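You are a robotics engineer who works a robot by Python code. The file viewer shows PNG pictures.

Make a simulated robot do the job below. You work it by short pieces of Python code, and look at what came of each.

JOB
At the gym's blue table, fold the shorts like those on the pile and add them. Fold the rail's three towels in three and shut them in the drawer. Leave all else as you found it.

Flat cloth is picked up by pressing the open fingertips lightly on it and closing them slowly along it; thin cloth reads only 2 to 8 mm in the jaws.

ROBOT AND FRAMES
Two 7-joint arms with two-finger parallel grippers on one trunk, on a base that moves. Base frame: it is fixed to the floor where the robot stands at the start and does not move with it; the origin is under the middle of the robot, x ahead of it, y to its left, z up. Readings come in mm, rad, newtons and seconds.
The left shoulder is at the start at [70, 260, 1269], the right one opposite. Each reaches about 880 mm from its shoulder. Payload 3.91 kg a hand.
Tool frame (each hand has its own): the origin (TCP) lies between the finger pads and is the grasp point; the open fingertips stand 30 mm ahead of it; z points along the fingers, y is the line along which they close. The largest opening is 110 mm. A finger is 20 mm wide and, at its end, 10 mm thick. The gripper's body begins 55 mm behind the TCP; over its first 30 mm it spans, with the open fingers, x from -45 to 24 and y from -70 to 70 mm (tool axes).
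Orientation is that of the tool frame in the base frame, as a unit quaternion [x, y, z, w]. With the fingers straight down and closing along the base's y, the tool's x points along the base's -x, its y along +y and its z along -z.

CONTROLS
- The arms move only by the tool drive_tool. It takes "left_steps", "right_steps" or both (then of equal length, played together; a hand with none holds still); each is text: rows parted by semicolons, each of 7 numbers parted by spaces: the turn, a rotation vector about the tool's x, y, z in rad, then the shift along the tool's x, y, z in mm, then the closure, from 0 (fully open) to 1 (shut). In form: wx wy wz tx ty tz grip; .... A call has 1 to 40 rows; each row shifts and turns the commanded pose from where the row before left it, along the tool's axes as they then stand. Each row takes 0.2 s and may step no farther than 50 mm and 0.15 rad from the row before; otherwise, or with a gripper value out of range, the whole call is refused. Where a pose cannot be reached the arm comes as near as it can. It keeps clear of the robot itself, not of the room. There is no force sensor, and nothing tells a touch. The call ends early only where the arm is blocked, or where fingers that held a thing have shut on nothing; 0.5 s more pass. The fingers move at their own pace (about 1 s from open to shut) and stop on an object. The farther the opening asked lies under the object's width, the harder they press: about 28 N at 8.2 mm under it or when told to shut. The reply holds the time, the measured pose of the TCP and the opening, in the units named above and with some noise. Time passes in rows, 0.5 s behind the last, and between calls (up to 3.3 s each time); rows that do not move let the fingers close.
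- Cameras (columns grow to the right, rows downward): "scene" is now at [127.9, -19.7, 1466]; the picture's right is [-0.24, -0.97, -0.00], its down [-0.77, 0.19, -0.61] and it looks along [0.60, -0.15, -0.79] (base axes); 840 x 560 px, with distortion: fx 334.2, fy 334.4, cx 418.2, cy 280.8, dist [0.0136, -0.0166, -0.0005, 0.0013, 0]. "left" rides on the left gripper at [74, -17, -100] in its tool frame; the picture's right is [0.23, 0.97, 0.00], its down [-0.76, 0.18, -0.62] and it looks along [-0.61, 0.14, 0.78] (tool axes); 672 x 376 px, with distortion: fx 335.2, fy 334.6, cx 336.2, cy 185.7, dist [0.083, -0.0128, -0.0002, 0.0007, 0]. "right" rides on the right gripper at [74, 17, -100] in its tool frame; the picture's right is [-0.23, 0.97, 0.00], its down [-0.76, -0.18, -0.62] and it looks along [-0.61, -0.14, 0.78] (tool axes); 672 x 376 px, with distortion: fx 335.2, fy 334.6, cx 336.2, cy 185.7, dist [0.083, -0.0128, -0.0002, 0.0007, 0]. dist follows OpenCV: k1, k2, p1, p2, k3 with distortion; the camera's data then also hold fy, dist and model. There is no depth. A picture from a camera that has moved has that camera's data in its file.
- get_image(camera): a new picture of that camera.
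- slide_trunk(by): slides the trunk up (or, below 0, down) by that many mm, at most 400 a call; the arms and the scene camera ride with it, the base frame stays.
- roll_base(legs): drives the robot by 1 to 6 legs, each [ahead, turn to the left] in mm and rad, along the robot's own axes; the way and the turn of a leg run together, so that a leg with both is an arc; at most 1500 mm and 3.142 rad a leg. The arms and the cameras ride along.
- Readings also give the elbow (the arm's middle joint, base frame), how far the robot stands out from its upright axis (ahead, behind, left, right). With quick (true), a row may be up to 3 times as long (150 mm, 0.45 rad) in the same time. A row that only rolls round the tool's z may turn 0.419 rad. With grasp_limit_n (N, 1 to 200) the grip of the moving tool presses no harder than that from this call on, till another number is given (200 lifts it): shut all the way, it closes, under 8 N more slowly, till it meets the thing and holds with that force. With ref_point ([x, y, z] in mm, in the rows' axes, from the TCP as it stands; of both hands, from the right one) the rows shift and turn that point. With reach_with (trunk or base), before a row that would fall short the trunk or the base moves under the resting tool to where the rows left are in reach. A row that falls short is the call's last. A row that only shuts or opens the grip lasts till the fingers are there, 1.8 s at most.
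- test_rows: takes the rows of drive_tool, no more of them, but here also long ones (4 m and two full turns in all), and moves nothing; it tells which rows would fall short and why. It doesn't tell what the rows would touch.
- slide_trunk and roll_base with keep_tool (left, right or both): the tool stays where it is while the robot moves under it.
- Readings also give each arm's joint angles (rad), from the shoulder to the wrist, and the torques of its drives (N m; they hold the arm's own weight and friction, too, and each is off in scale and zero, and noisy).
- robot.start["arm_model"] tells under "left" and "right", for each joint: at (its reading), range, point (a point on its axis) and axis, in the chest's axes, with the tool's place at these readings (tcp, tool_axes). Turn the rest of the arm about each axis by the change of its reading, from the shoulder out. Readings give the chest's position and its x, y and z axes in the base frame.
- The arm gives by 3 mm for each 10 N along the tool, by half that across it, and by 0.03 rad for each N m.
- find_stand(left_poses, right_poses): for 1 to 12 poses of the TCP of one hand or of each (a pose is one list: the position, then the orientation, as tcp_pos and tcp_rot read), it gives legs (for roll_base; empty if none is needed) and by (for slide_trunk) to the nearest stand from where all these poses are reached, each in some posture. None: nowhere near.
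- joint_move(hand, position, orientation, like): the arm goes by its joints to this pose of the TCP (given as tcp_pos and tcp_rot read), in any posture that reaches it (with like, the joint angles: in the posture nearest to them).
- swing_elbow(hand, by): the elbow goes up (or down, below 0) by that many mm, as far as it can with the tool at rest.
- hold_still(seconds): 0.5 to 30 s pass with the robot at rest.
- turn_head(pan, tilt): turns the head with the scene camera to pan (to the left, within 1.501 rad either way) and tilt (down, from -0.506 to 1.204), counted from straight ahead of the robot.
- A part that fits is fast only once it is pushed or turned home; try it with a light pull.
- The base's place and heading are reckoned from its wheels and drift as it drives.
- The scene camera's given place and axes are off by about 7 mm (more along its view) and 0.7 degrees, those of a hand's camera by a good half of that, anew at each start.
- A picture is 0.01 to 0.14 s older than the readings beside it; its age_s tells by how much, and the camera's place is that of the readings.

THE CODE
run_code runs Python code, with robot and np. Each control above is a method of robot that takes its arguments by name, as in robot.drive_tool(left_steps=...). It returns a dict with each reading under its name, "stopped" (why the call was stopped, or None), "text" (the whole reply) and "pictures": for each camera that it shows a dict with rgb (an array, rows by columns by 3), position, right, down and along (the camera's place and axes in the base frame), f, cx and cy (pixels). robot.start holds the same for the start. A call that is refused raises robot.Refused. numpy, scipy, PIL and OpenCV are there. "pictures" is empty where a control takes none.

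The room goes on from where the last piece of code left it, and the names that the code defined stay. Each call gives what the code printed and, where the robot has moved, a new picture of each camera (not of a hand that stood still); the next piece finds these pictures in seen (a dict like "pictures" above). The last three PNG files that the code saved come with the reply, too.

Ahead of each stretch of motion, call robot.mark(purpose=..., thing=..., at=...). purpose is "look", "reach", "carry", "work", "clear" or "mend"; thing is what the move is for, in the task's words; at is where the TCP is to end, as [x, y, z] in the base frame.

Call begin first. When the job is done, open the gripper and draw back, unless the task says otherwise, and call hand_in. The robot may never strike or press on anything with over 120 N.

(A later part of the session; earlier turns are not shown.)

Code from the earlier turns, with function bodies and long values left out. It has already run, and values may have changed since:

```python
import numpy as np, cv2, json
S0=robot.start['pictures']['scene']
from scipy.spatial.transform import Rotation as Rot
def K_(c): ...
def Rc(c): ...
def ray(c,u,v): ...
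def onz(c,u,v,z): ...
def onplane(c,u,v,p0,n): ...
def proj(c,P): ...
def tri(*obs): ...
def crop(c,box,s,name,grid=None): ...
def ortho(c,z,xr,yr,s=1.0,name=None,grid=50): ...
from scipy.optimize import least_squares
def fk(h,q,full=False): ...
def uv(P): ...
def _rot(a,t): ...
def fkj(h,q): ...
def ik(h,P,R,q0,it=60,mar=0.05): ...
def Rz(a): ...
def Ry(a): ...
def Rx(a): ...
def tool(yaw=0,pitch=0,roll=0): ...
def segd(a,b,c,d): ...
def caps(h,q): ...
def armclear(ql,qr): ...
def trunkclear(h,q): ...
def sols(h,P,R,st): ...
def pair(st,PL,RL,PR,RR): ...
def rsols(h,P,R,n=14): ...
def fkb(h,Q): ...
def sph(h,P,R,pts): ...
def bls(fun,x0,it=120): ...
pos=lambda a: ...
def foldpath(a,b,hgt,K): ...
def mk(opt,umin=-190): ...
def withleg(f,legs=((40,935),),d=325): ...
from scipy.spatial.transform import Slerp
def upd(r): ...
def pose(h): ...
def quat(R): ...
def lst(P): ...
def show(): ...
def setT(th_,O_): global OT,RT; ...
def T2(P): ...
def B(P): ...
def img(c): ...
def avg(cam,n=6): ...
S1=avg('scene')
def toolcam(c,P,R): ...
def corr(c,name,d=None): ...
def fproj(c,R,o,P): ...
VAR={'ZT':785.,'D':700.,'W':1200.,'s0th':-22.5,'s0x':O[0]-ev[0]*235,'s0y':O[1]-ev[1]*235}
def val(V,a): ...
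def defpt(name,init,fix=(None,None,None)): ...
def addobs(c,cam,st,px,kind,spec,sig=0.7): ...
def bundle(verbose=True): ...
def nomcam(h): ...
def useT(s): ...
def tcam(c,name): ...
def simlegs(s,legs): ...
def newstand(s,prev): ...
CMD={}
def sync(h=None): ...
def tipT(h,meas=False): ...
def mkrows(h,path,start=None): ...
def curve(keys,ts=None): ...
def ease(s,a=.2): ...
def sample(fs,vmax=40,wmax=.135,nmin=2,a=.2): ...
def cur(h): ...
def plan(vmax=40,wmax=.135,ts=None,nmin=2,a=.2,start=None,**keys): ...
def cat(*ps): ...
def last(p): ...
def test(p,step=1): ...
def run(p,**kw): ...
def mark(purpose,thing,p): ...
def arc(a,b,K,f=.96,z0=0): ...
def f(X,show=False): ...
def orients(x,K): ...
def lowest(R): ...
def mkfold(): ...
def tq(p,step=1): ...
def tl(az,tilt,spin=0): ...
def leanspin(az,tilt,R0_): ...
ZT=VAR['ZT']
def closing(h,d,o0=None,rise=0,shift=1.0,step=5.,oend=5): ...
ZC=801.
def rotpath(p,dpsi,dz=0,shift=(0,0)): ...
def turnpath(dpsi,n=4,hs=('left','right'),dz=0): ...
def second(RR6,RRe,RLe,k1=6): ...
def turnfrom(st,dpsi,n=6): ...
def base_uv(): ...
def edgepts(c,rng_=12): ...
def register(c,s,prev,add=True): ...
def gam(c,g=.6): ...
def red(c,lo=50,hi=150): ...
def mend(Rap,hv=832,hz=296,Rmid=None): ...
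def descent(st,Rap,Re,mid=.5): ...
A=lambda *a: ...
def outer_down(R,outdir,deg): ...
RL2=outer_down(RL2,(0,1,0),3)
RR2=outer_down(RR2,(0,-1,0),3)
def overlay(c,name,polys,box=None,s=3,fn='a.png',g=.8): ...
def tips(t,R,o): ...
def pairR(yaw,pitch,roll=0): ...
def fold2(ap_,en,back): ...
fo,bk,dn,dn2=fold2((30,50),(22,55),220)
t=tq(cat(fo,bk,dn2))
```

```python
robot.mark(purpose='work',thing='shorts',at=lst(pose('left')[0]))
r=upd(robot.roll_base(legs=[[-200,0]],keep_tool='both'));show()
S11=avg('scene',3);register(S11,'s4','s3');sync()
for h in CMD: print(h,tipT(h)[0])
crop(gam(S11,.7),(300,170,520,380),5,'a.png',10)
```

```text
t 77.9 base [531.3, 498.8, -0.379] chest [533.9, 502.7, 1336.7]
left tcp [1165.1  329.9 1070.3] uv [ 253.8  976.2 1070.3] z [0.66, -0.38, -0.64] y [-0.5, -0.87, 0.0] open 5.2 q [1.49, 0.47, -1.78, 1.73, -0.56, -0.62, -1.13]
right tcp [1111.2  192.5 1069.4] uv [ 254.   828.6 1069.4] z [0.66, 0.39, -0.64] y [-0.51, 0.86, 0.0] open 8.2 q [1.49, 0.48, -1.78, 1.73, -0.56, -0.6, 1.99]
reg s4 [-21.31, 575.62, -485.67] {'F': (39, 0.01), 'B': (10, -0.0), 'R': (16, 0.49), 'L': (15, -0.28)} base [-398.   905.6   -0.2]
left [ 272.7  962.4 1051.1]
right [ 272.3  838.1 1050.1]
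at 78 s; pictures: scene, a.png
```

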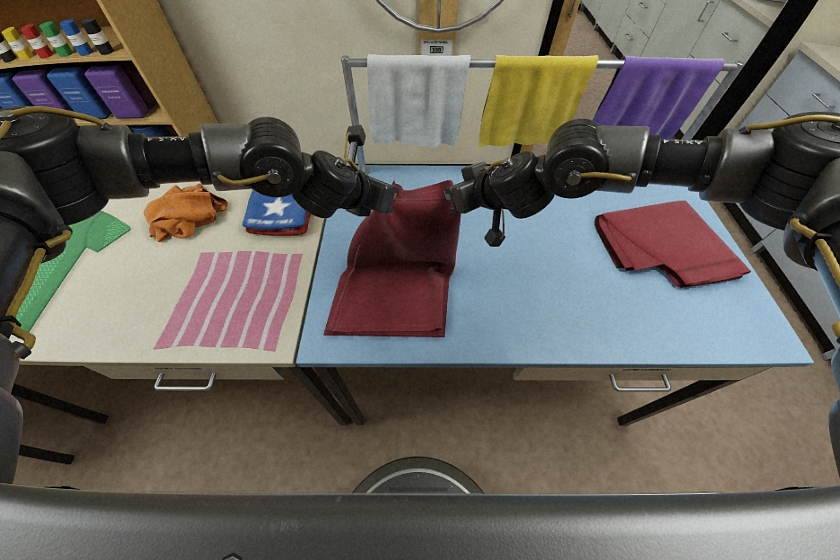

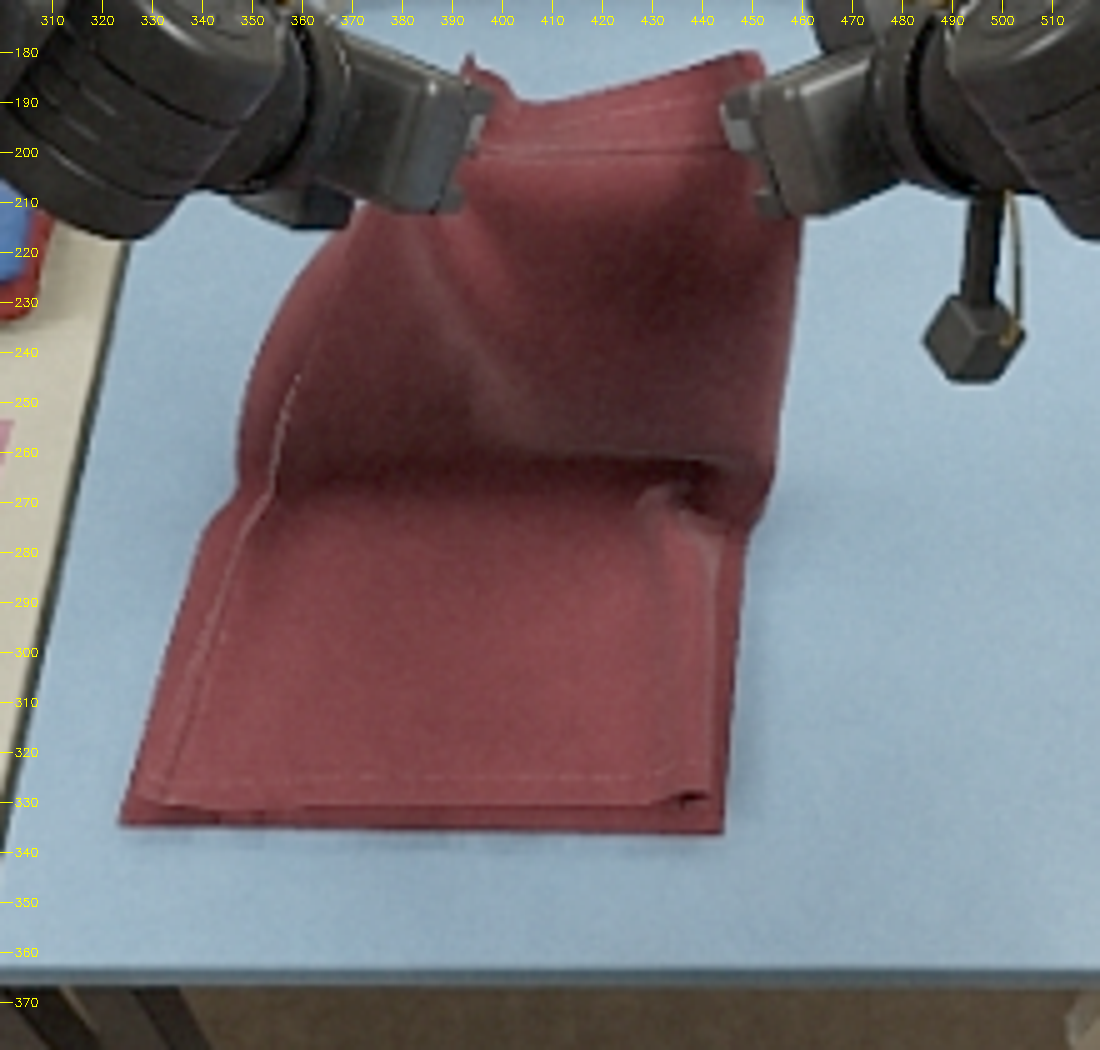

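```python
def down2(yaw,pitch,ue=50):
    La,Ra=cur('left')[1],cur('right')[1];Le,Re=pairR(yaw,pitch)
    sl=Slerp([0,1],Rot.from_matrix([La,Le]));sr=Slerp([0,1],Rot.from_matrix([Ra,Re]))
    fr=[.22,.53,.82,1];uu=[224,155,90,ue];zz=[202,136,74,38]
    return plan(ts=[0]+fr,left=[(A(u,963,ZC+z),sl(f).as_matrix(),0) for f,u,z in zip(fr,uu,zz)],right=[(A(u,838,ZC+z),sr(f).as_matrix(),0) for f,u,z in zip(fr,uu,zz)],vmax=28)
for yaw,pitch in((22,80),(28,80),(35,80),(22,70),(30,70),(22,60)):
    d=down2(yaw,pitch);e=last(d)
    rel=plan(start=e,**{h:[(e[h][0]+A(-50,0,10),e[h][1],30)] for h in e})
    print(yaw,pitch,len(d['left']),tq(d)[:130],'|',tq(cat(d,rel))[:130])
```

```text
22 80 15 ok /15 | ok /17
28 80 15 ok /15 | ok /17
35 80 15 ok /15 | ok /17
22 70 15 ok /15 | ok /17
30 70 15 ok /15 | ok /17
22 60 15 ok /15 | ok /17
at 78 s; pictures: scene
```

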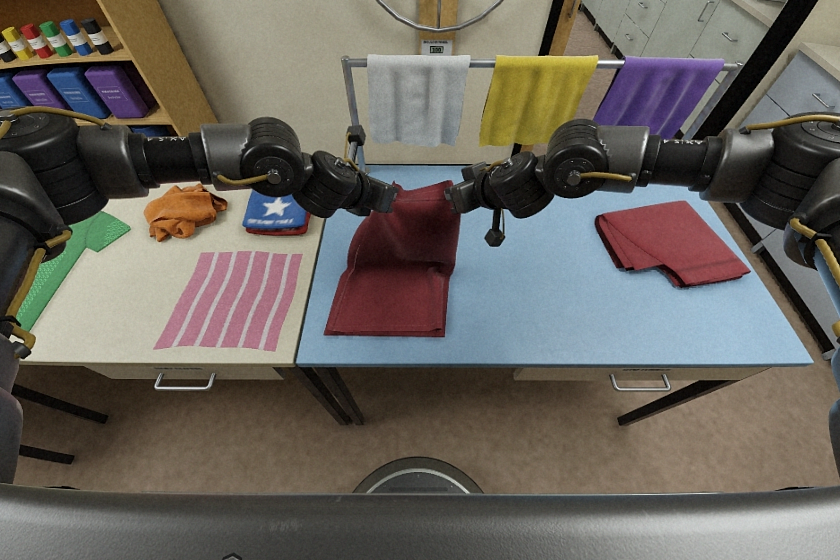

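```python
d=down2(22,76);mark('work','shorts',d);run(d)
S12=avg('scene',4);ortho(tcam(S12,'scene'),ZT+20,(-80,400),(700,1250),2,'o.png',50)
```

```text
left tip [ 50.3 963.  839. ] err [ 0.3  0.  -0. ] rot err 0.003 open 5.2 q [0.41, 0.4, -1.86, 1.63, 1.23, -0.43, -2.63] elbow [-190.7 1285.2 1003. ]
right tip [ 50.2 838.  838.8] err [ 0.2 -0.  -0.2] rot err 0.003 open 8.4 q [0.41, 0.42, -1.85, 1.64, 1.21, -0.42, 0.52] elbow [-195.8  516.8 1005. ]
rows 15 t 81.6 chest z 1336.5
at 82 s; pictures: scene, right, left, o.png
```

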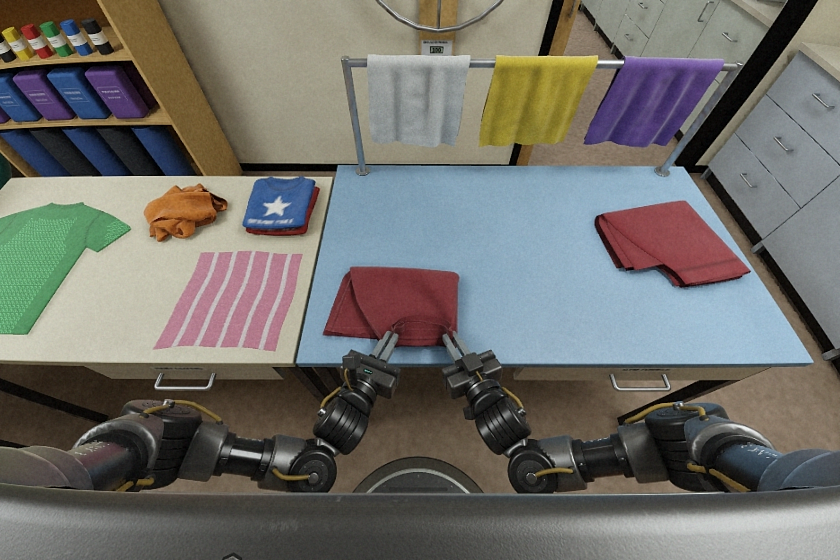

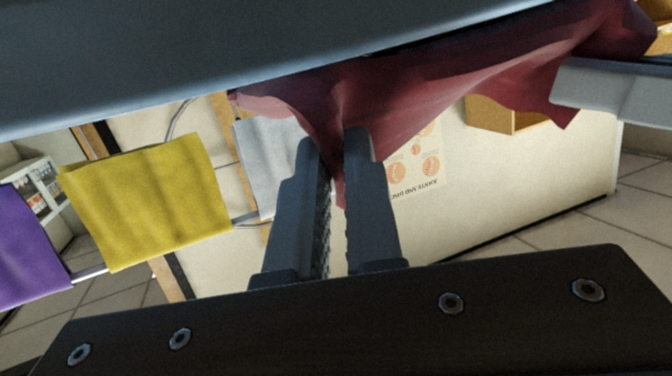

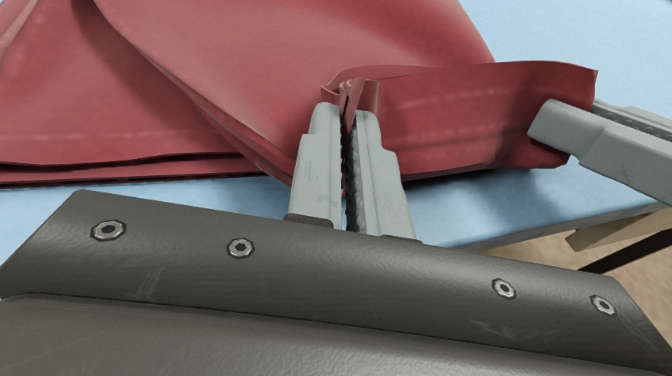

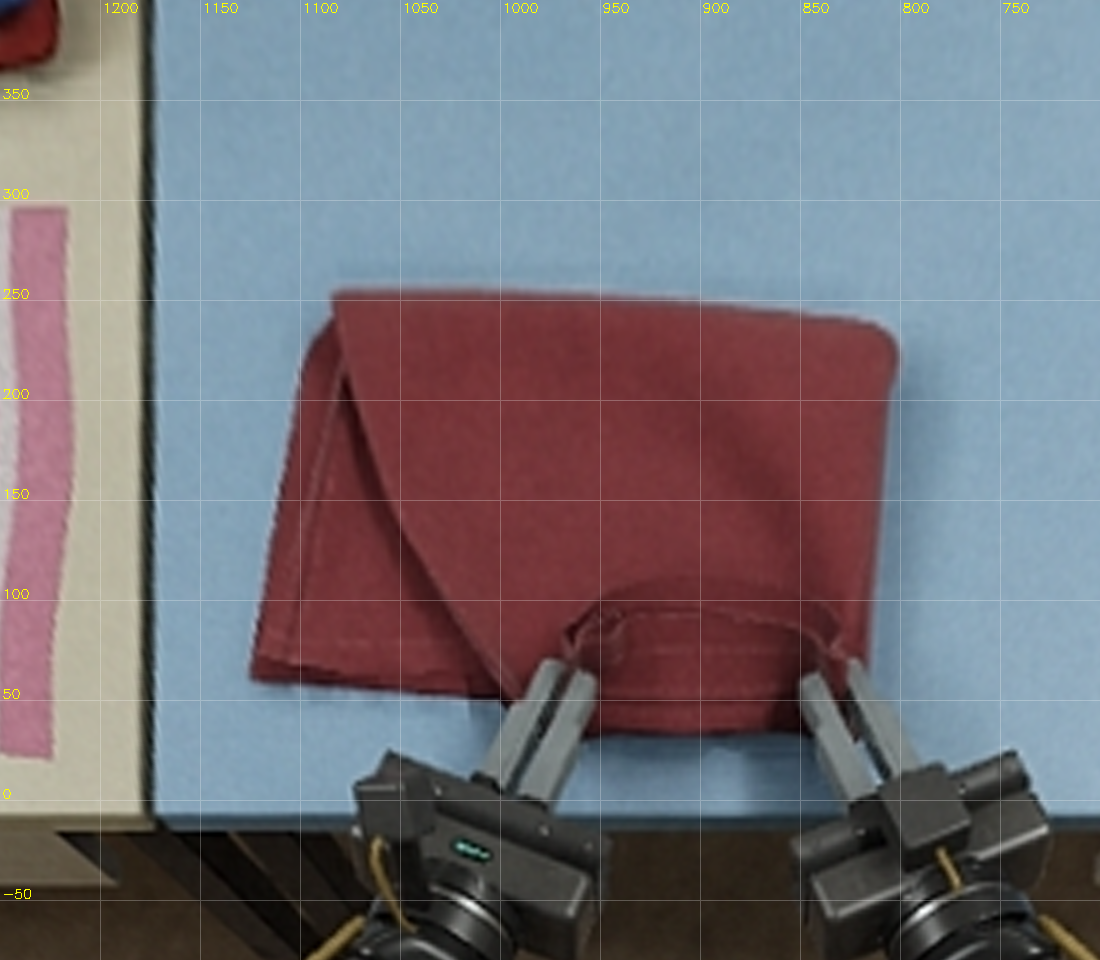

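```python
def release(o=30,n=3):
    return {h:[(cur(h)[0],cur(h)[1],x) for x in np.linspace(16,o,n)] for h in('left','right')}
a=release(32,2);e=last(a)
b=plan(start=e,ts=[0,1,2],left=[(e['left'][0]+A(-55,14,2),e['left'][1],32),(e['left'][0]+A(-85,45,60),pairR(22,68)[0],40)],right=[(e['right'][0]+A(-55,-14,2),e['right'][1],32),(e['right'][0]+A(-85,-45,60),pairR(22,68)[1],40)],vmax=25)
p=cat(a,b);t=tq(p);print(t)
if t.startswith('ok'):
    mark('clear','shorts',p);run(p)
    S12=avg('scene',4);ortho(tcam(S12,'scene'),ZT+20,(-80,400),(700,1250),2,'o.png',50)
```

```text
left hand would fall short: row 10, 11 (row 10: joint 5, 7 at its end (1 is at the shoulder); short by 5.0 mm and 0.017 rad; another posture of the ar /11
at 82 s; pictures: scene
```

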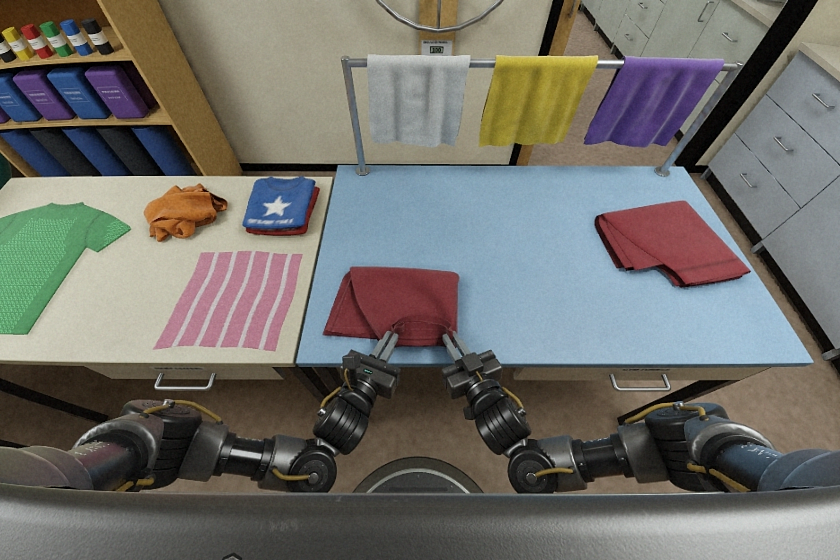

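```python
for d,(yw,pt) in ((A(-65,60,55),(26,66)),(A(-60,70,45),(28,70)),(A(-60,50,40),(22,76))):
    b=plan(start=e,ts=[0,1,2],left=[(e['left'][0]+A(-52,14,2),e['left'][1],32),(e['left'][0]+d,pairR(yw,pt)[0],40)],right=[(e['right'][0]+A(-52,-14,2),e['right'][1],32),(e['right'][0]+d*[1,-1,1],pairR(yw,pt)[1],40)],vmax=25)
    p=cat(a,b);t=tq(p);print(t)
    if t.startswith('ok'):
        mark('clear','shorts',p);run(p)
        S12=avg('scene',4);ortho(tcam(S12,'scene'),ZT+20,(-80,400),(700,1250),2,'o.png',50);break
```

```text
ok /11
left tip [ -14.9 1023.3  893.6] err [ 0.1  0.3 -0.4] rot err 0.003 open 40.1 q [0.32, 0.67, -1.78, 2.15, 1.18, -0.55, -2.93] elbow [-233.9 1376.8 1035. ]
right tip [-14.9 777.8 894.1] err [ 0.1 -0.2  0.1] rot err 0.005 open 40.4 q [0.32, 0.7, -1.78, 2.15, 1.16, -0.54, 0.23] elbow [-237.5  425.5 1041. ]
rows 11 t 94.1 chest z 1336.8
at 94 s; pictures: scene, right, left, o.png
```

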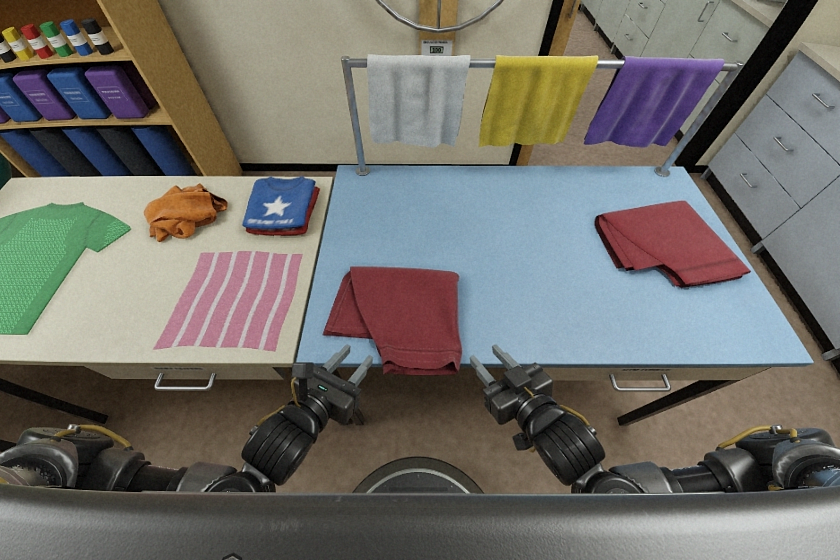

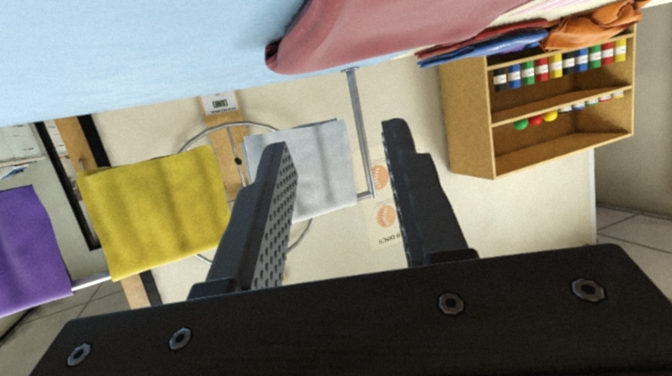

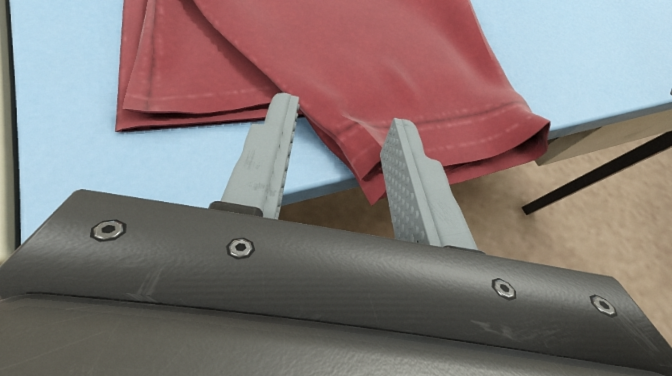

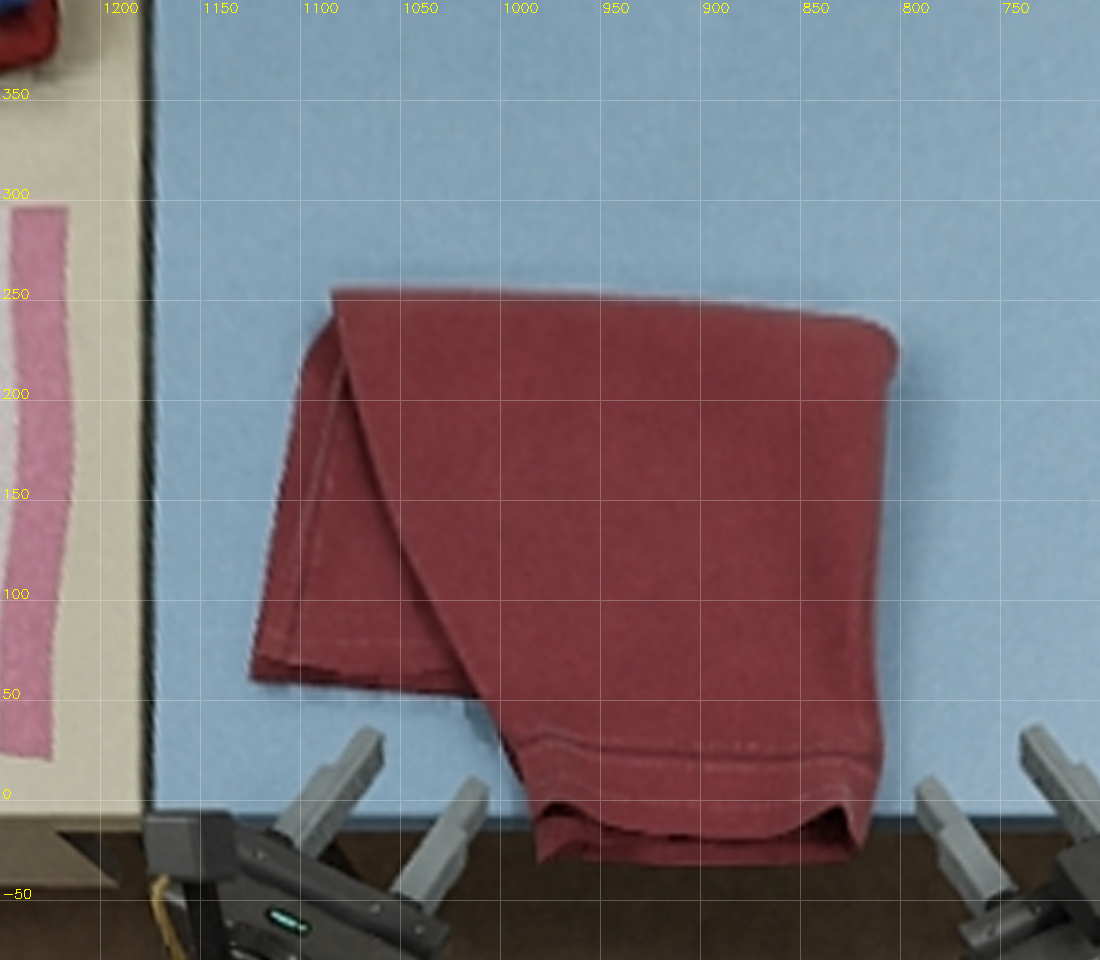

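```python
def edgeR(tilt=18,lean=0,yaw=0):
    """hands closing along u, cameras outward; lean>0: fingers point to +u"""
    Q=Rz(np.radians(yaw))@Ry(-np.radians(lean));return Q@tool(-90,tilt),Q@tool(90,tilt)
RL3,RR3=edgeR(18,-4,-4)
GL=A(232,1050,ZC);GRt=A(218,850,ZC)
ap=plan(ts=[0,1.6,3],left=[(A(90,1060,ZC+135),tl(-50,42,0)@Rz(np.radians(0)),56),(GL+A(0,0,65),RL3,56)],right=[(A(90,800,ZC+135),tl(50,42,0),56),(GRt+A(0,0,65),RR3,56)])
sl=Slerp([0,1],Rot.from_matrix([cur('left')[1],RL3]));sr=Slerp([0,1],Rot.from_matrix([cur('right')[1],RR3]))
print(np.degrees(Rot.from_matrix(cur('left')[1].T@RL3).magnitude()),np.degrees(Rot.from_matrix(cur('right')[1].T@RR3).magnitude()),sl(.5).as_matrix().round(2).tolist())
ap=plan(ts=[0,1.5,3],left=[(A(110,1055,ZC+135),sl(.5).as_matrix(),56),(GL+A(0,0,65),RL3,56)],right=[(A(110,805,ZC+135),sr(.5).as_matrix(),56),(GRt+A(0,0,65),RR3,56)])
g={'left':[(GL+A(0,0,8),RL3,56)],'right':[(GRt+A(0,0,8),RR3,56)]}
La,Ra=edgeR(22,20,0)
up=plan(start=last(g),left=[(A(120,1050,ZC+330),La,0)],right=[(A(120,850,ZC+330),Ra,0)])
print(len(ap['left']),tq(cat(ap,g)),tq(cat(ap,g,up)))
```

```text
133.34975049878585 76.82200344680938 [[0.72, 0.48, 0.5], [0.59, -0.8, -0.09], [0.36, 0.36, -0.86]]
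23 left hand would fall short: row 8, 9, 10 (row 8: joint 5, 7 at its end (1 is at the shoulder); short by 15.0 mm and 0.122 rad; another posture of the  /24 left hand would fall short: row 8, 9, 10, 29, 30, 31, 32, 33, 34, 35 (row 8: joint 5, 7 at its end (1 is at the shoulder); short by 15.0 mm and 0.122  /35
at 94 s; pictures: scene
```

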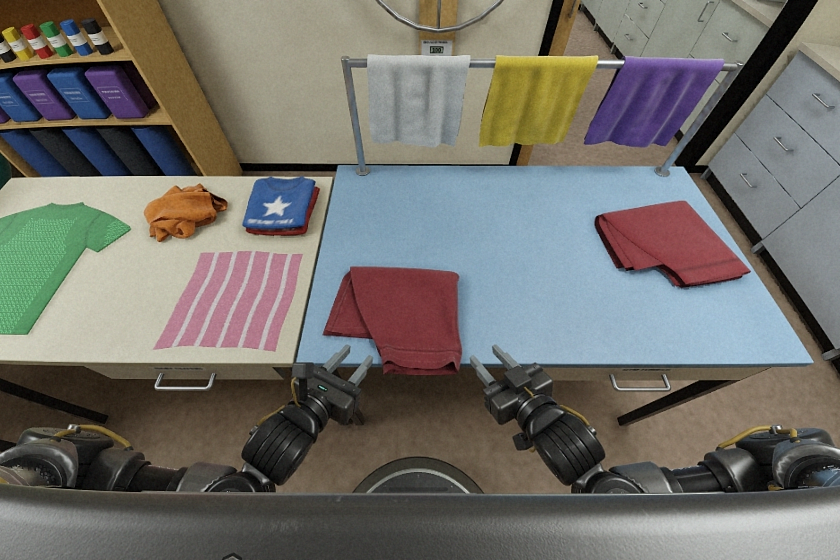

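```python
def atstand(p,st,dz=0):
    """map a path meant for stand st=(u,v,heading) to the present stand"""
    b=base_uv();Q=Rz(np.radians(b[2]-st[2]));return {h:[(A(b[0],b[1],-dz)+Q@(t-A(st[0],st[1],0)),Q@R,o) for t,R,o in p[h]] for h in p}
Rl0=cur('left')[1]
best=None
for spin in (30,50,70):
    Rm=tool(-45,48)@Rz(np.radians(180-spin))
    ap=plan(ts=[0,1.5,3],left=[(A(120,1055,ZC+110),Rm,56),(GL+A(0,0,65),RL3,56)],right=[(A(120,805,ZC+115),sr(.5).as_matrix(),56),(GRt+A(0,0,65),RR3,56)])
    t=tq(cat(ap,g));print(spin,len(ap['left']),t)
    if t.startswith('ok') and (best is None or len(ap['left'])<len(best['left'])): best=ap
ap=best
PA=np.radians(12);pe=A(np.cos(PA),np.sin(PA),0);pn=A(-np.sin(PA),np.cos(PA),0)
PF=A(472,240,0)   # middle of the pile's fold edge
for tilt,lean in((22,20),(22,35),(22,50),(35,35),(35,55)):
    La,Ra=edgeR(tilt,lean,0)
    up=plan(start=last(g),left=[(A(190,1040,ZC+300),La,0)],right=[(A(190,840,ZC+300),Ra,0)])
    print(tilt,lean,tq(cat(ap,g,up))[:100])
    for u0,le in((-290,20),(-230,5)):
        st=(u0,PF[1]-(PF[0]-u0)*np.tan(PA)+(0 if u0<-260 else 130),12 if u0<-260 else 3)
        La,Ra=edgeR(tilt,lean,12);Le,Re=edgeR(22,le,12)
        k={'left':[(PF-pe*265+pn*100+A(0,0,ZC+270),La,0),(PF-pe*40+pn*100+A(0,0,ZC+60),Le,0)],'right':[(PF-pe*265-pn*100+A(0,0,ZC+270),Ra,0),(PF-pe*40-pn*100+A(0,0,ZC+60),Re,0)]}
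        k=atstand(k,st);dr=plan(start=last(up),**k)
        print('    ',np.round(st),tq(cat(ap,g,up,dr))[:130])
```

```text
30 51 ok /26
50 38 ok /39
70 29 ok /30
22 20 ok /40
     [-290.   78.   12.] ok /33
     [-230.  221.    3.] ok /34
22 35 ok /40
     [-290.   78.   12.] ok /34
     [-230.  221.    3.] ok /34
22 50 ok /40
     [-290.   78.   12.] ok /34
     [-230.  221.    3.] left hand would fall short: row 24, 25, 26, 27, 28 (row 24: joint 3, 4, 7 at its end (1 is at the shoulder); short by 15.0 mm and 
35 35 ok /40
     [-290.   78.   12.] ok /33
     [-230.  221.    3.] ok /34
35 55 ok /40
     [-290.   78.   12.] ok /34
     [-230.  221.    3.] left hand would fall short: row 25, 26, 27, 29 (row 25: joint 4 at its end (1 is at the shoulder); short by 11.0 mm and 0.017 rad;
at 94 s; pictures: scene
```

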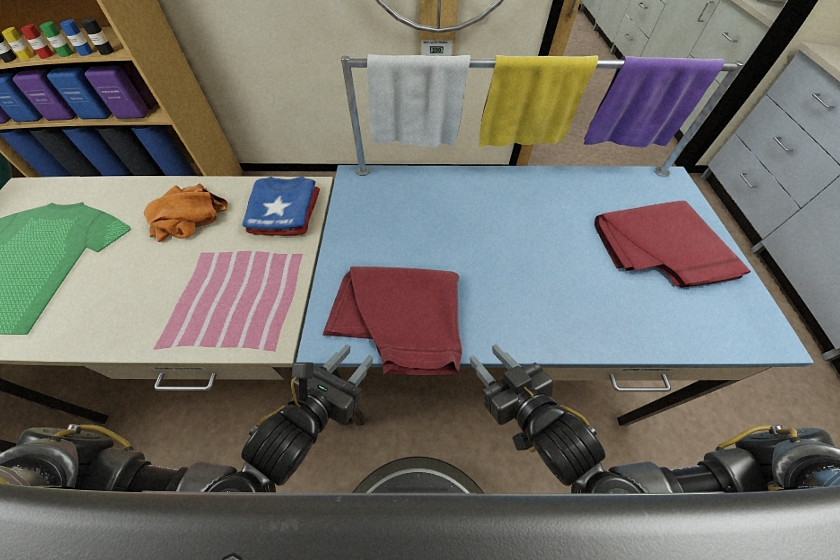

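```python
for spin in (85,100):
    Rm=tool(-45,44)@Rz(np.radians(180-spin))
    a_=plan(ts=[0,1.5,3],left=[(A(120,1055,ZC+110),Rm,56),(GL+A(0,0,65),RL3,56)],right=[(A(120,805,ZC+115),sr(.5).as_matrix(),56),(GRt+A(0,0,65),RR3,56)])
    t=tq(cat(a_,g));print(spin,len(a_['left']),t)
    if t.startswith('ok') and len(a_['left'])<len(ap['left']): ap=a_
mark('reach','shorts',ap);run(ap)
Lc=avg('left',3);Rc_=avg('right',3)
overlay(Lc,'left',tips(GL+A(0,0,10),RL3,56),None,2,'a.png');overlay(Rc_,'right',tips(GRt+A(0,0,10),RR3,56),None,2,'b.png')
```

```text
85 28 ok /29
100 37 ok /38
left tip [ 232.7 1050.5  866.1] err [0.7 0.5 0.1] rot err 0.004 open 56.2 q [1.31, 0.15, -1.8, 0.61, -1.13, 0.38, 0.47] elbow [  37.6 1189.7 1233. ]
right tip [218.4 849.5 866. ] err [ 0.4 -0.5  0. ] rot err 0.006 open 56.4 q [1.4, 0.06, -2.07, 0.88, -0.82, 0.39, 1.06] elbow [  41.5  645.9 1256. ]
rows 28 t 100.4 chest z 1336.7
at 100 s; pictures: scene, right, left, a.png, b.png
```

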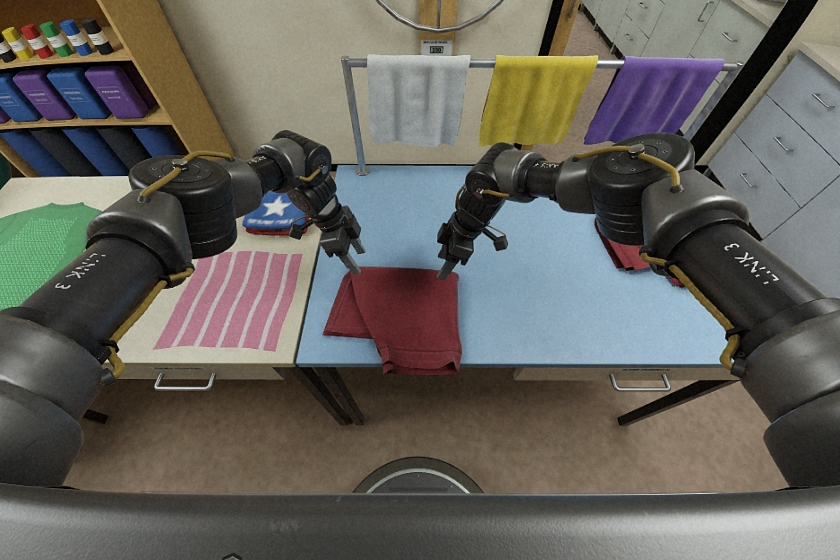

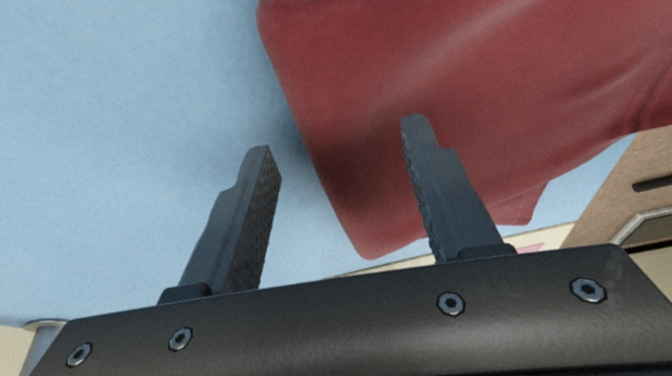

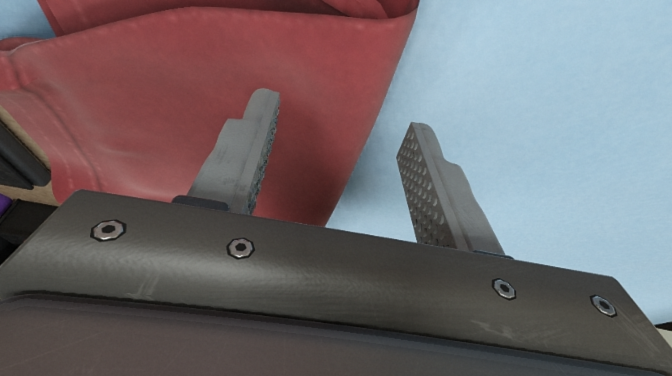

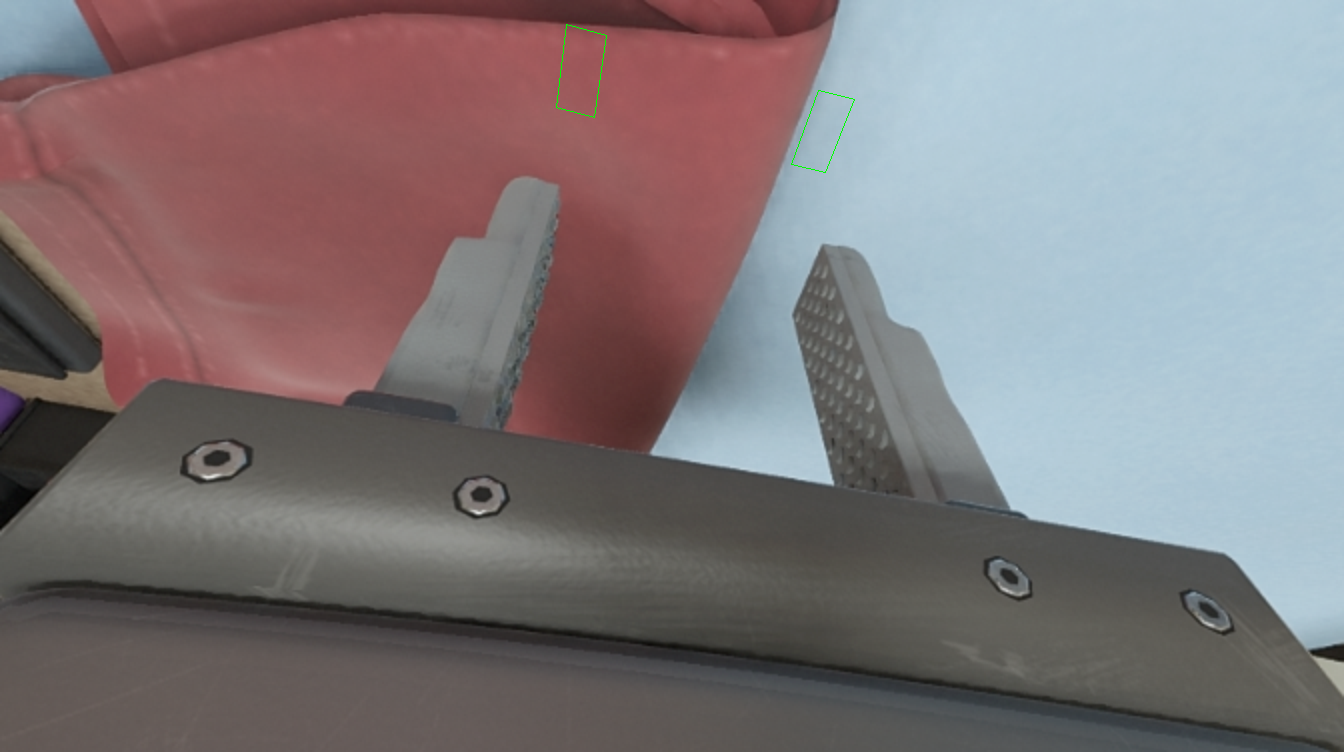

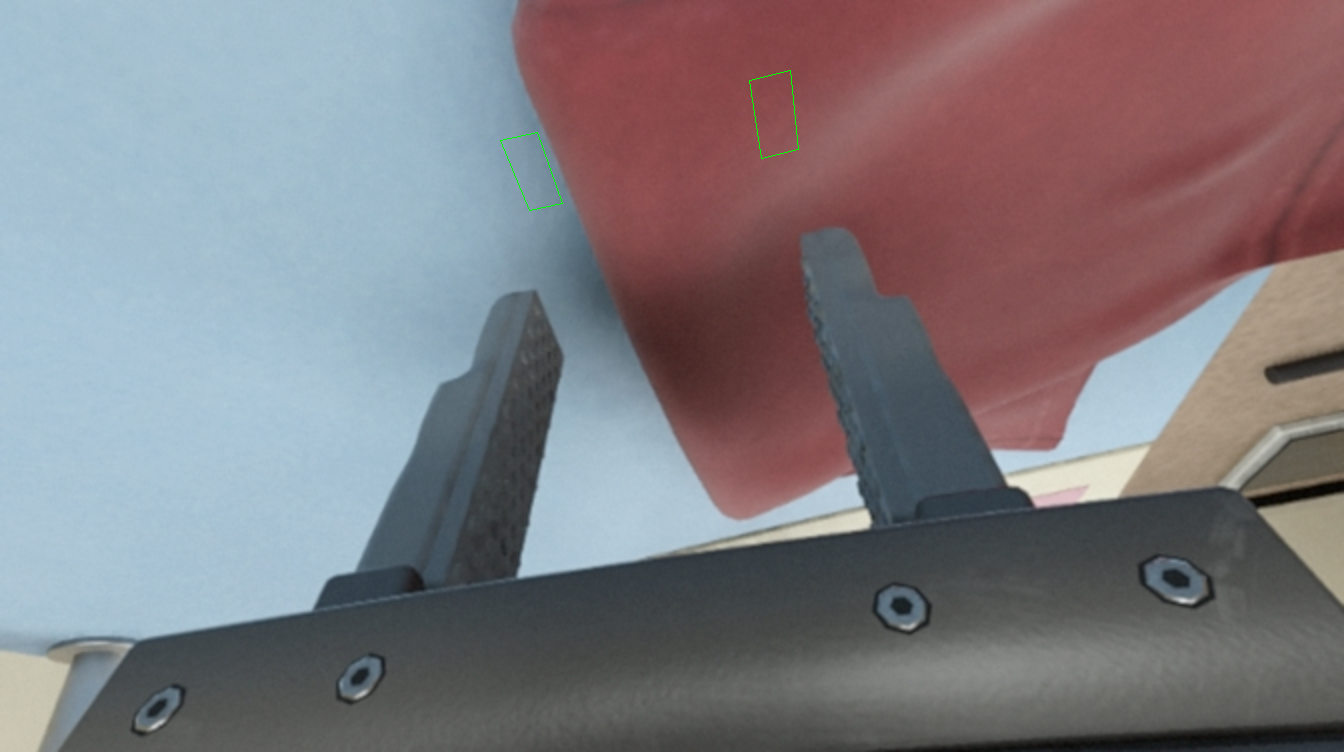

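```python
GL=A(238,1040,ZC+5);GRt=A(225,850,ZC+5)
p=plan(ts=[0,1,2.4],left=[(GL+A(0,1,38),RL3,56),(GL,RL3,56)],right=[(GRt+A(0,0,38),RR3,56),(GRt,RR3,56)],vmax=16,a=.3)
t=tq(p);print(t)
if t.startswith('ok'):
    mark('reach','shorts',p);run(p)
    p={h:closing(h,(-1,0,0),rise=2,step=5.5,oend=10,shift=.85) for h in('left','right')}
    mark('work','shorts',p);run(p)
```

```text
ok /6
left tip [ 237.7 1040.3  808.4] err [-0.3  0.3  2.4] rot err 0.005 open 56.2 q [1.22, -0.05, -2.31, 0.29, -0.78, 0.81, 0.69] elbow [  18.8 1122.2 1186. ]
right tip [224.3 850.  809.5] err [-0.7  0.   3.5] rot err 0.007 open 56.6 q [1.26, -0.07, -2.19, 0.53, -0.74, 0.56, 0.98] elbow [  23.2  695.6 1204. ]
rows 6 t 102.0 chest z 1336.9
left tip [ 219.8 1039.8  814.9] err [ 1.3 -1.5  5.5] rot err 0.013 open 8.8 q [1.25, 0.11, -1.97, 0.59, -0.94, 0.46, 0.57] elbow [  28.8 1176.6 1205. ]
right tip [205.9 852.7 813.1] err [0.4 1.4 3.7] rot err 0.007 open 8.9 q [1.28, 0.02, -2.09, 0.76, -0.76, 0.39, 1.0] elbow [  29.6  662.7 1215. ]
rows 11 t 104.8 chest z 1336.9
at 105 s; pictures: scene, right, left
```

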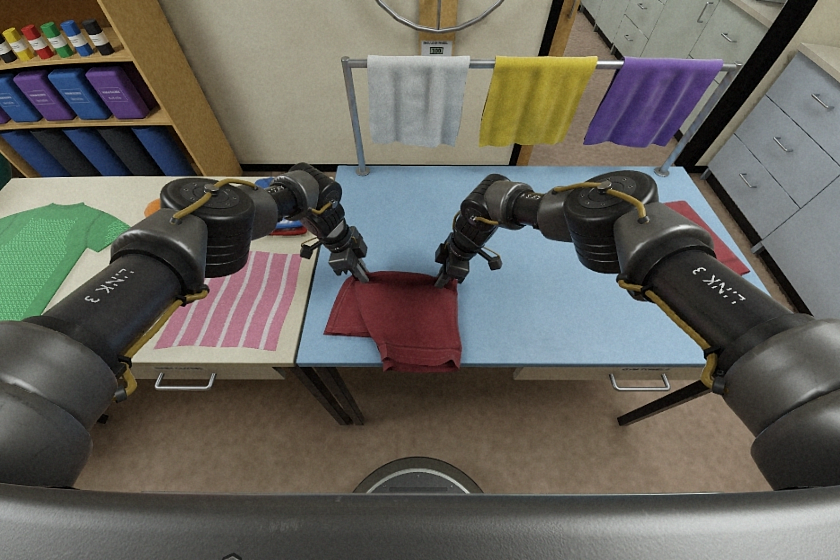

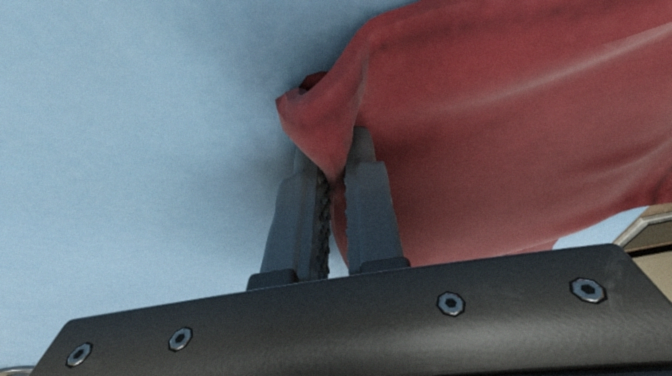

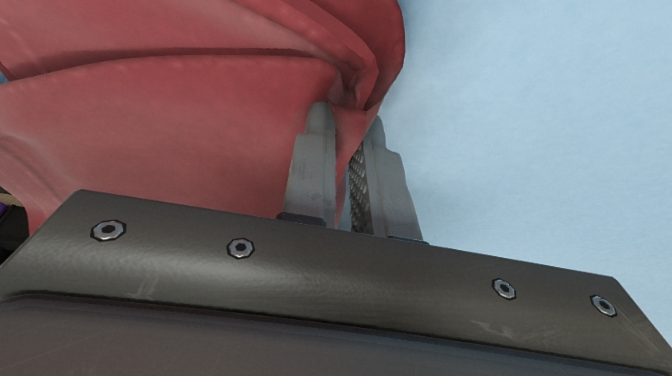

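```python
La,Ra=edgeR(22,25,0)
sl=Slerp([0,1],Rot.from_matrix([RL3,La]));sr=Slerp([0,1],Rot.from_matrix([RR3,Ra]))
up=plan(ts=[0,.45,1],left=[(A(160,1042,ZC+150),sl(.45).as_matrix(),0),(A(130,1040,ZC+320),La,0)],right=[(A(152,854,ZC+150),sr(.45).as_matrix(),0),(A(130,852,ZC+320),Ra,0)],vmax=30)
t=tq(up);print(t)
def drape(st,lean0=25,lean1=5,tilt=22):
    La,Ra=edgeR(tilt,lean0,12);Le,Re=edgeR(tilt,lean1,12)
    k={'left':[(PF-pe*270+pn*94+A(0,0,ZC+290),La,0),(PF-pe*40+pn*94+A(0,0,ZC+60),Le,0)],'right':[(PF-pe*270-pn*94+A(0,0,ZC+290),Ra,0),(PF-pe*40-pn*94+A(0,0,ZC+60),Re,0)]}
    return atstand(k,st)
for st in((-200,255,0),(-215,245,2),(-230,221,3)):
    for l0,l1 in((25,0),(10,-5)):
        print(st,l0,l1,tq(cat(up,plan(start=last(up),**drape(st,l0,l1))))[:140])
if t.startswith('ok'):
    mark('carry','shorts',up);run(up)
```

```text
ok /15
(-200, 255, 0) 25 0 left hand would fall short: row 14, 15 (row 14: the arm would meet the robot's body; short by 7.0 mm and 0.017 rad; another posture of the a
(-200, 255, 0) 10 -5 ok /22
(-215, 245, 2) 25 0 ok /22
(-215, 245, 2) 10 -5 ok /22
(-230, 221, 3) 25 0 ok /22
(-230, 221, 3) 10 -5 right hand would fall short: row 22 (row 22: joint 3 at its end (1 is at the shoulder); short by 12.0 mm and 0.0 rad; the last pose is in re
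left tip [ 129.6 1040.5 1121. ] err [-0.4  0.5 -0. ] rot err 0.001 open 7.8 q [1.65, 0.7, -1.52, 2.18, -1.18, -0.27, 1.36] elbow [ -16.4 1383.3 1362. ]
right tip [ 130.9  852.9 1121. ] err [0.9 0.9 0. ] rot err 0.004 open 8.2 q [1.86, 0.42, -1.84, 2.1, -0.96, -0.29, 1.55] elbow [  15.1  515.4 1431. ]
rows 15 t 108.4 chest z 1337.4
at 108 s; pictures: scene, right, left
```

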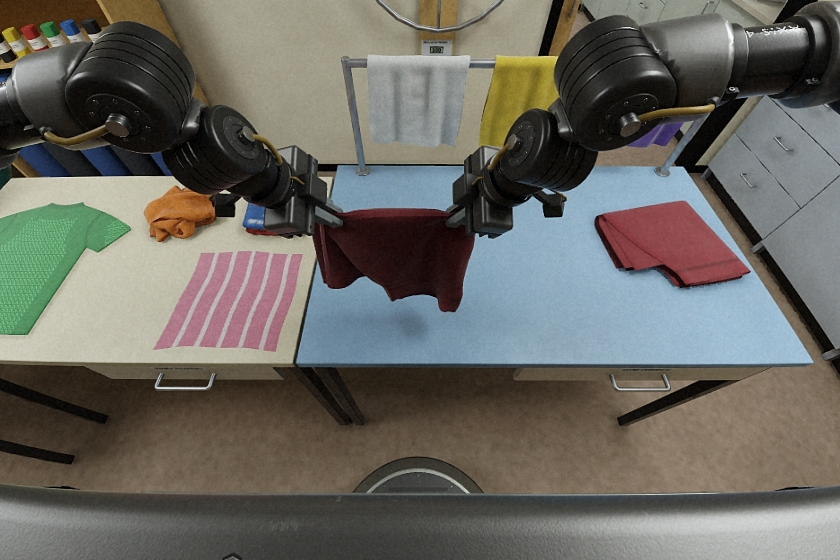

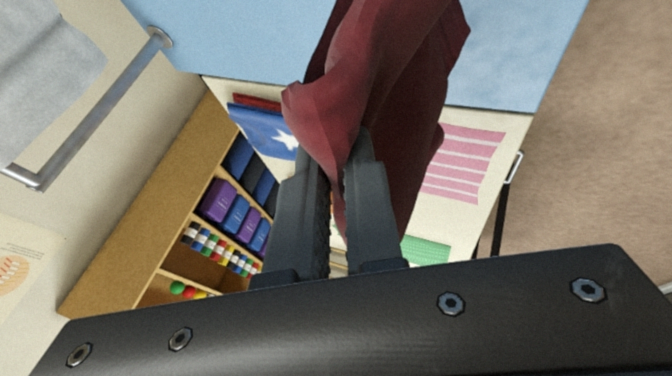

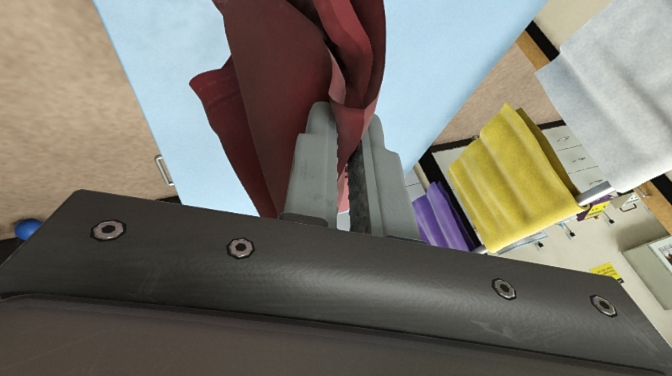

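```python
Lside=avg('left',4);Sside=avg('scene',4);LsideC=tcam(Lside,'left');SsideC=tcam(Sside,'scene')
print('cabinet foot line',[onz(SsideC,*p,0) for p in((705,175),(756,248),(822,355))],'counter',onz(SsideC,800,50,900))
def route(goal,l1=120,l3=110,back=False):
    s=base_uv()
    f=lambda x:[(l1,x[0]),(x[1],0),(l3,np.radians(goal[2]-s[2])-x[0])]
    d=np.array(goal[:2])-s[:2]
    x=least_squares(lambda x:simlegs(s,f(x))[:2]-goal[:2],[np.arctan2(d[1],d[0])-np.radians(s[2]),np.linalg.norm(d)-l1-l3]).x
    legs=[[round(float(a),1),round(float(b),4)] for a,b in f(x)];print(legs,[simlegs(s,legs[:i+1]) for i in range(3)]);return legs
legs=route((-225,245,2))
```

```text
cabinet foot line [array([ 1666.4, -1116.3,     0. ]), array([ 1003.6, -1106.1,     0. ]), array([  330.4, -1070.4,     0. ])] counter [1421.4 -824.1  900. ]
[[120.0, -1.5251], [518.4, 0.0], [110.0, 1.5642]] [array([-319.3,  830.3,  -87.6]), array([-297.7,  312.4,  -87.6]), array([-225.,  245.,    2.])]
at 111 s; pictures: none, as the robot has not moved
```

```python
robot.mark(purpose='carry',thing='shorts',at=lst(B((300,380,1145))))
r=upd(robot.roll_base(legs=legs));show()
S13=avg('scene',4);register(S13,'s5','s4');sync()
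for h in CMD: print(h,tipT(h)[0])
```

```text
t 121.7 base [454.7, -181.8, -0.337] chest [454.0, -182.6, 1337.3]
left tcp [ 989.2 -213.4 1146. ] uv [ 286.4  403.9 1146. ] z [0.41, -0.35, -0.84] y [0.91, 0.04, 0.42] open 7.4 q [1.64, 0.69, -1.52, 2.17, -1.19, -0.28, 1.36]
right tcp [ 921.6 -411.9 1145.8] uv [ 295.5  194.5 1145.8] z [0.38, 0.39, -0.84] y [-0.91, -0.04, -0.42] open 7.6 q [1.86, 0.42, -1.83, 2.1, -0.96, -0.29, 1.54]
reg s5 [-21.18, 585.78, -489.39] {'F': (36, 0.01), 'B': (19, 0.0), 'R': (19, -0.24), 'L': (19, 0.26)} base [-233.7  238.5    1.9]
left [ 288.6  392.4 1120.7]
right [ 296.4  205.2 1120.6]
at 123 s; pictures: scene, right, left
```

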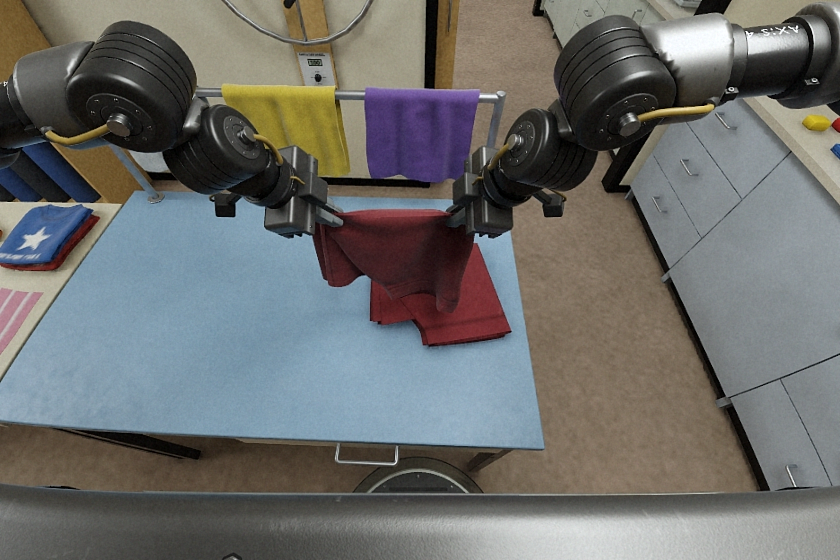

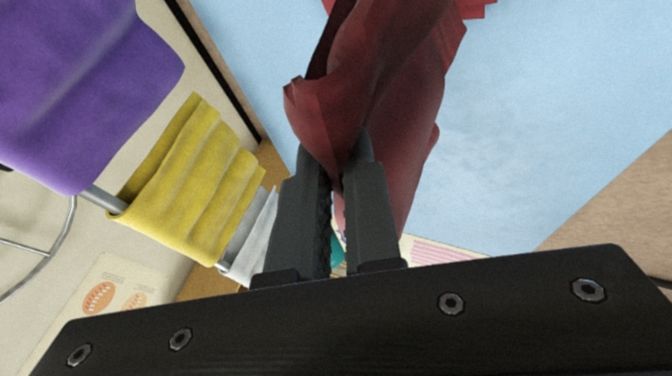

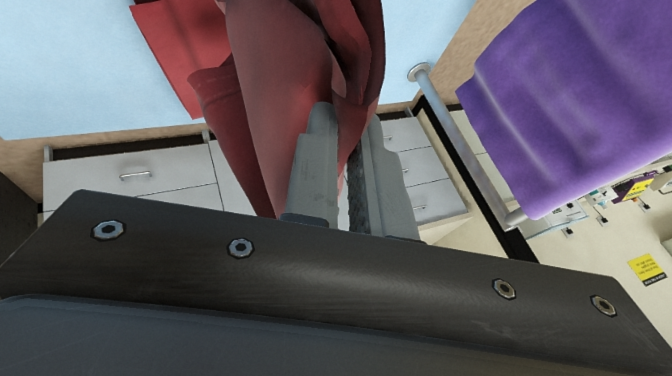

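```python
L13=avg('left',4);R13=avg('right',4);S13=avg('scene',5)
L13C=tcam(L13,'left');R13C=tcam(R13,'right');S13C=tcam(S13,'scene')
crop(gam(S13,.55),(300,195,530,360),6,'a.png',10);crop(gam(L13,.6),(120,0,420,230),4,'b.png',10);crop(gam(R13,.6),(260,0,520,240),4,'c.png',10)
print(proj(S13C,[[VAR[k+a] for a in 'uvz'] for k in('pW','pF','pFL','pWL')]))
```

```text
[[510.2 331.3]
 [476.6 242.6]
 [377.6 255.3]
 [426.9 344.1]]
at 123 s; pictures: a.png, b.png, c.png
```

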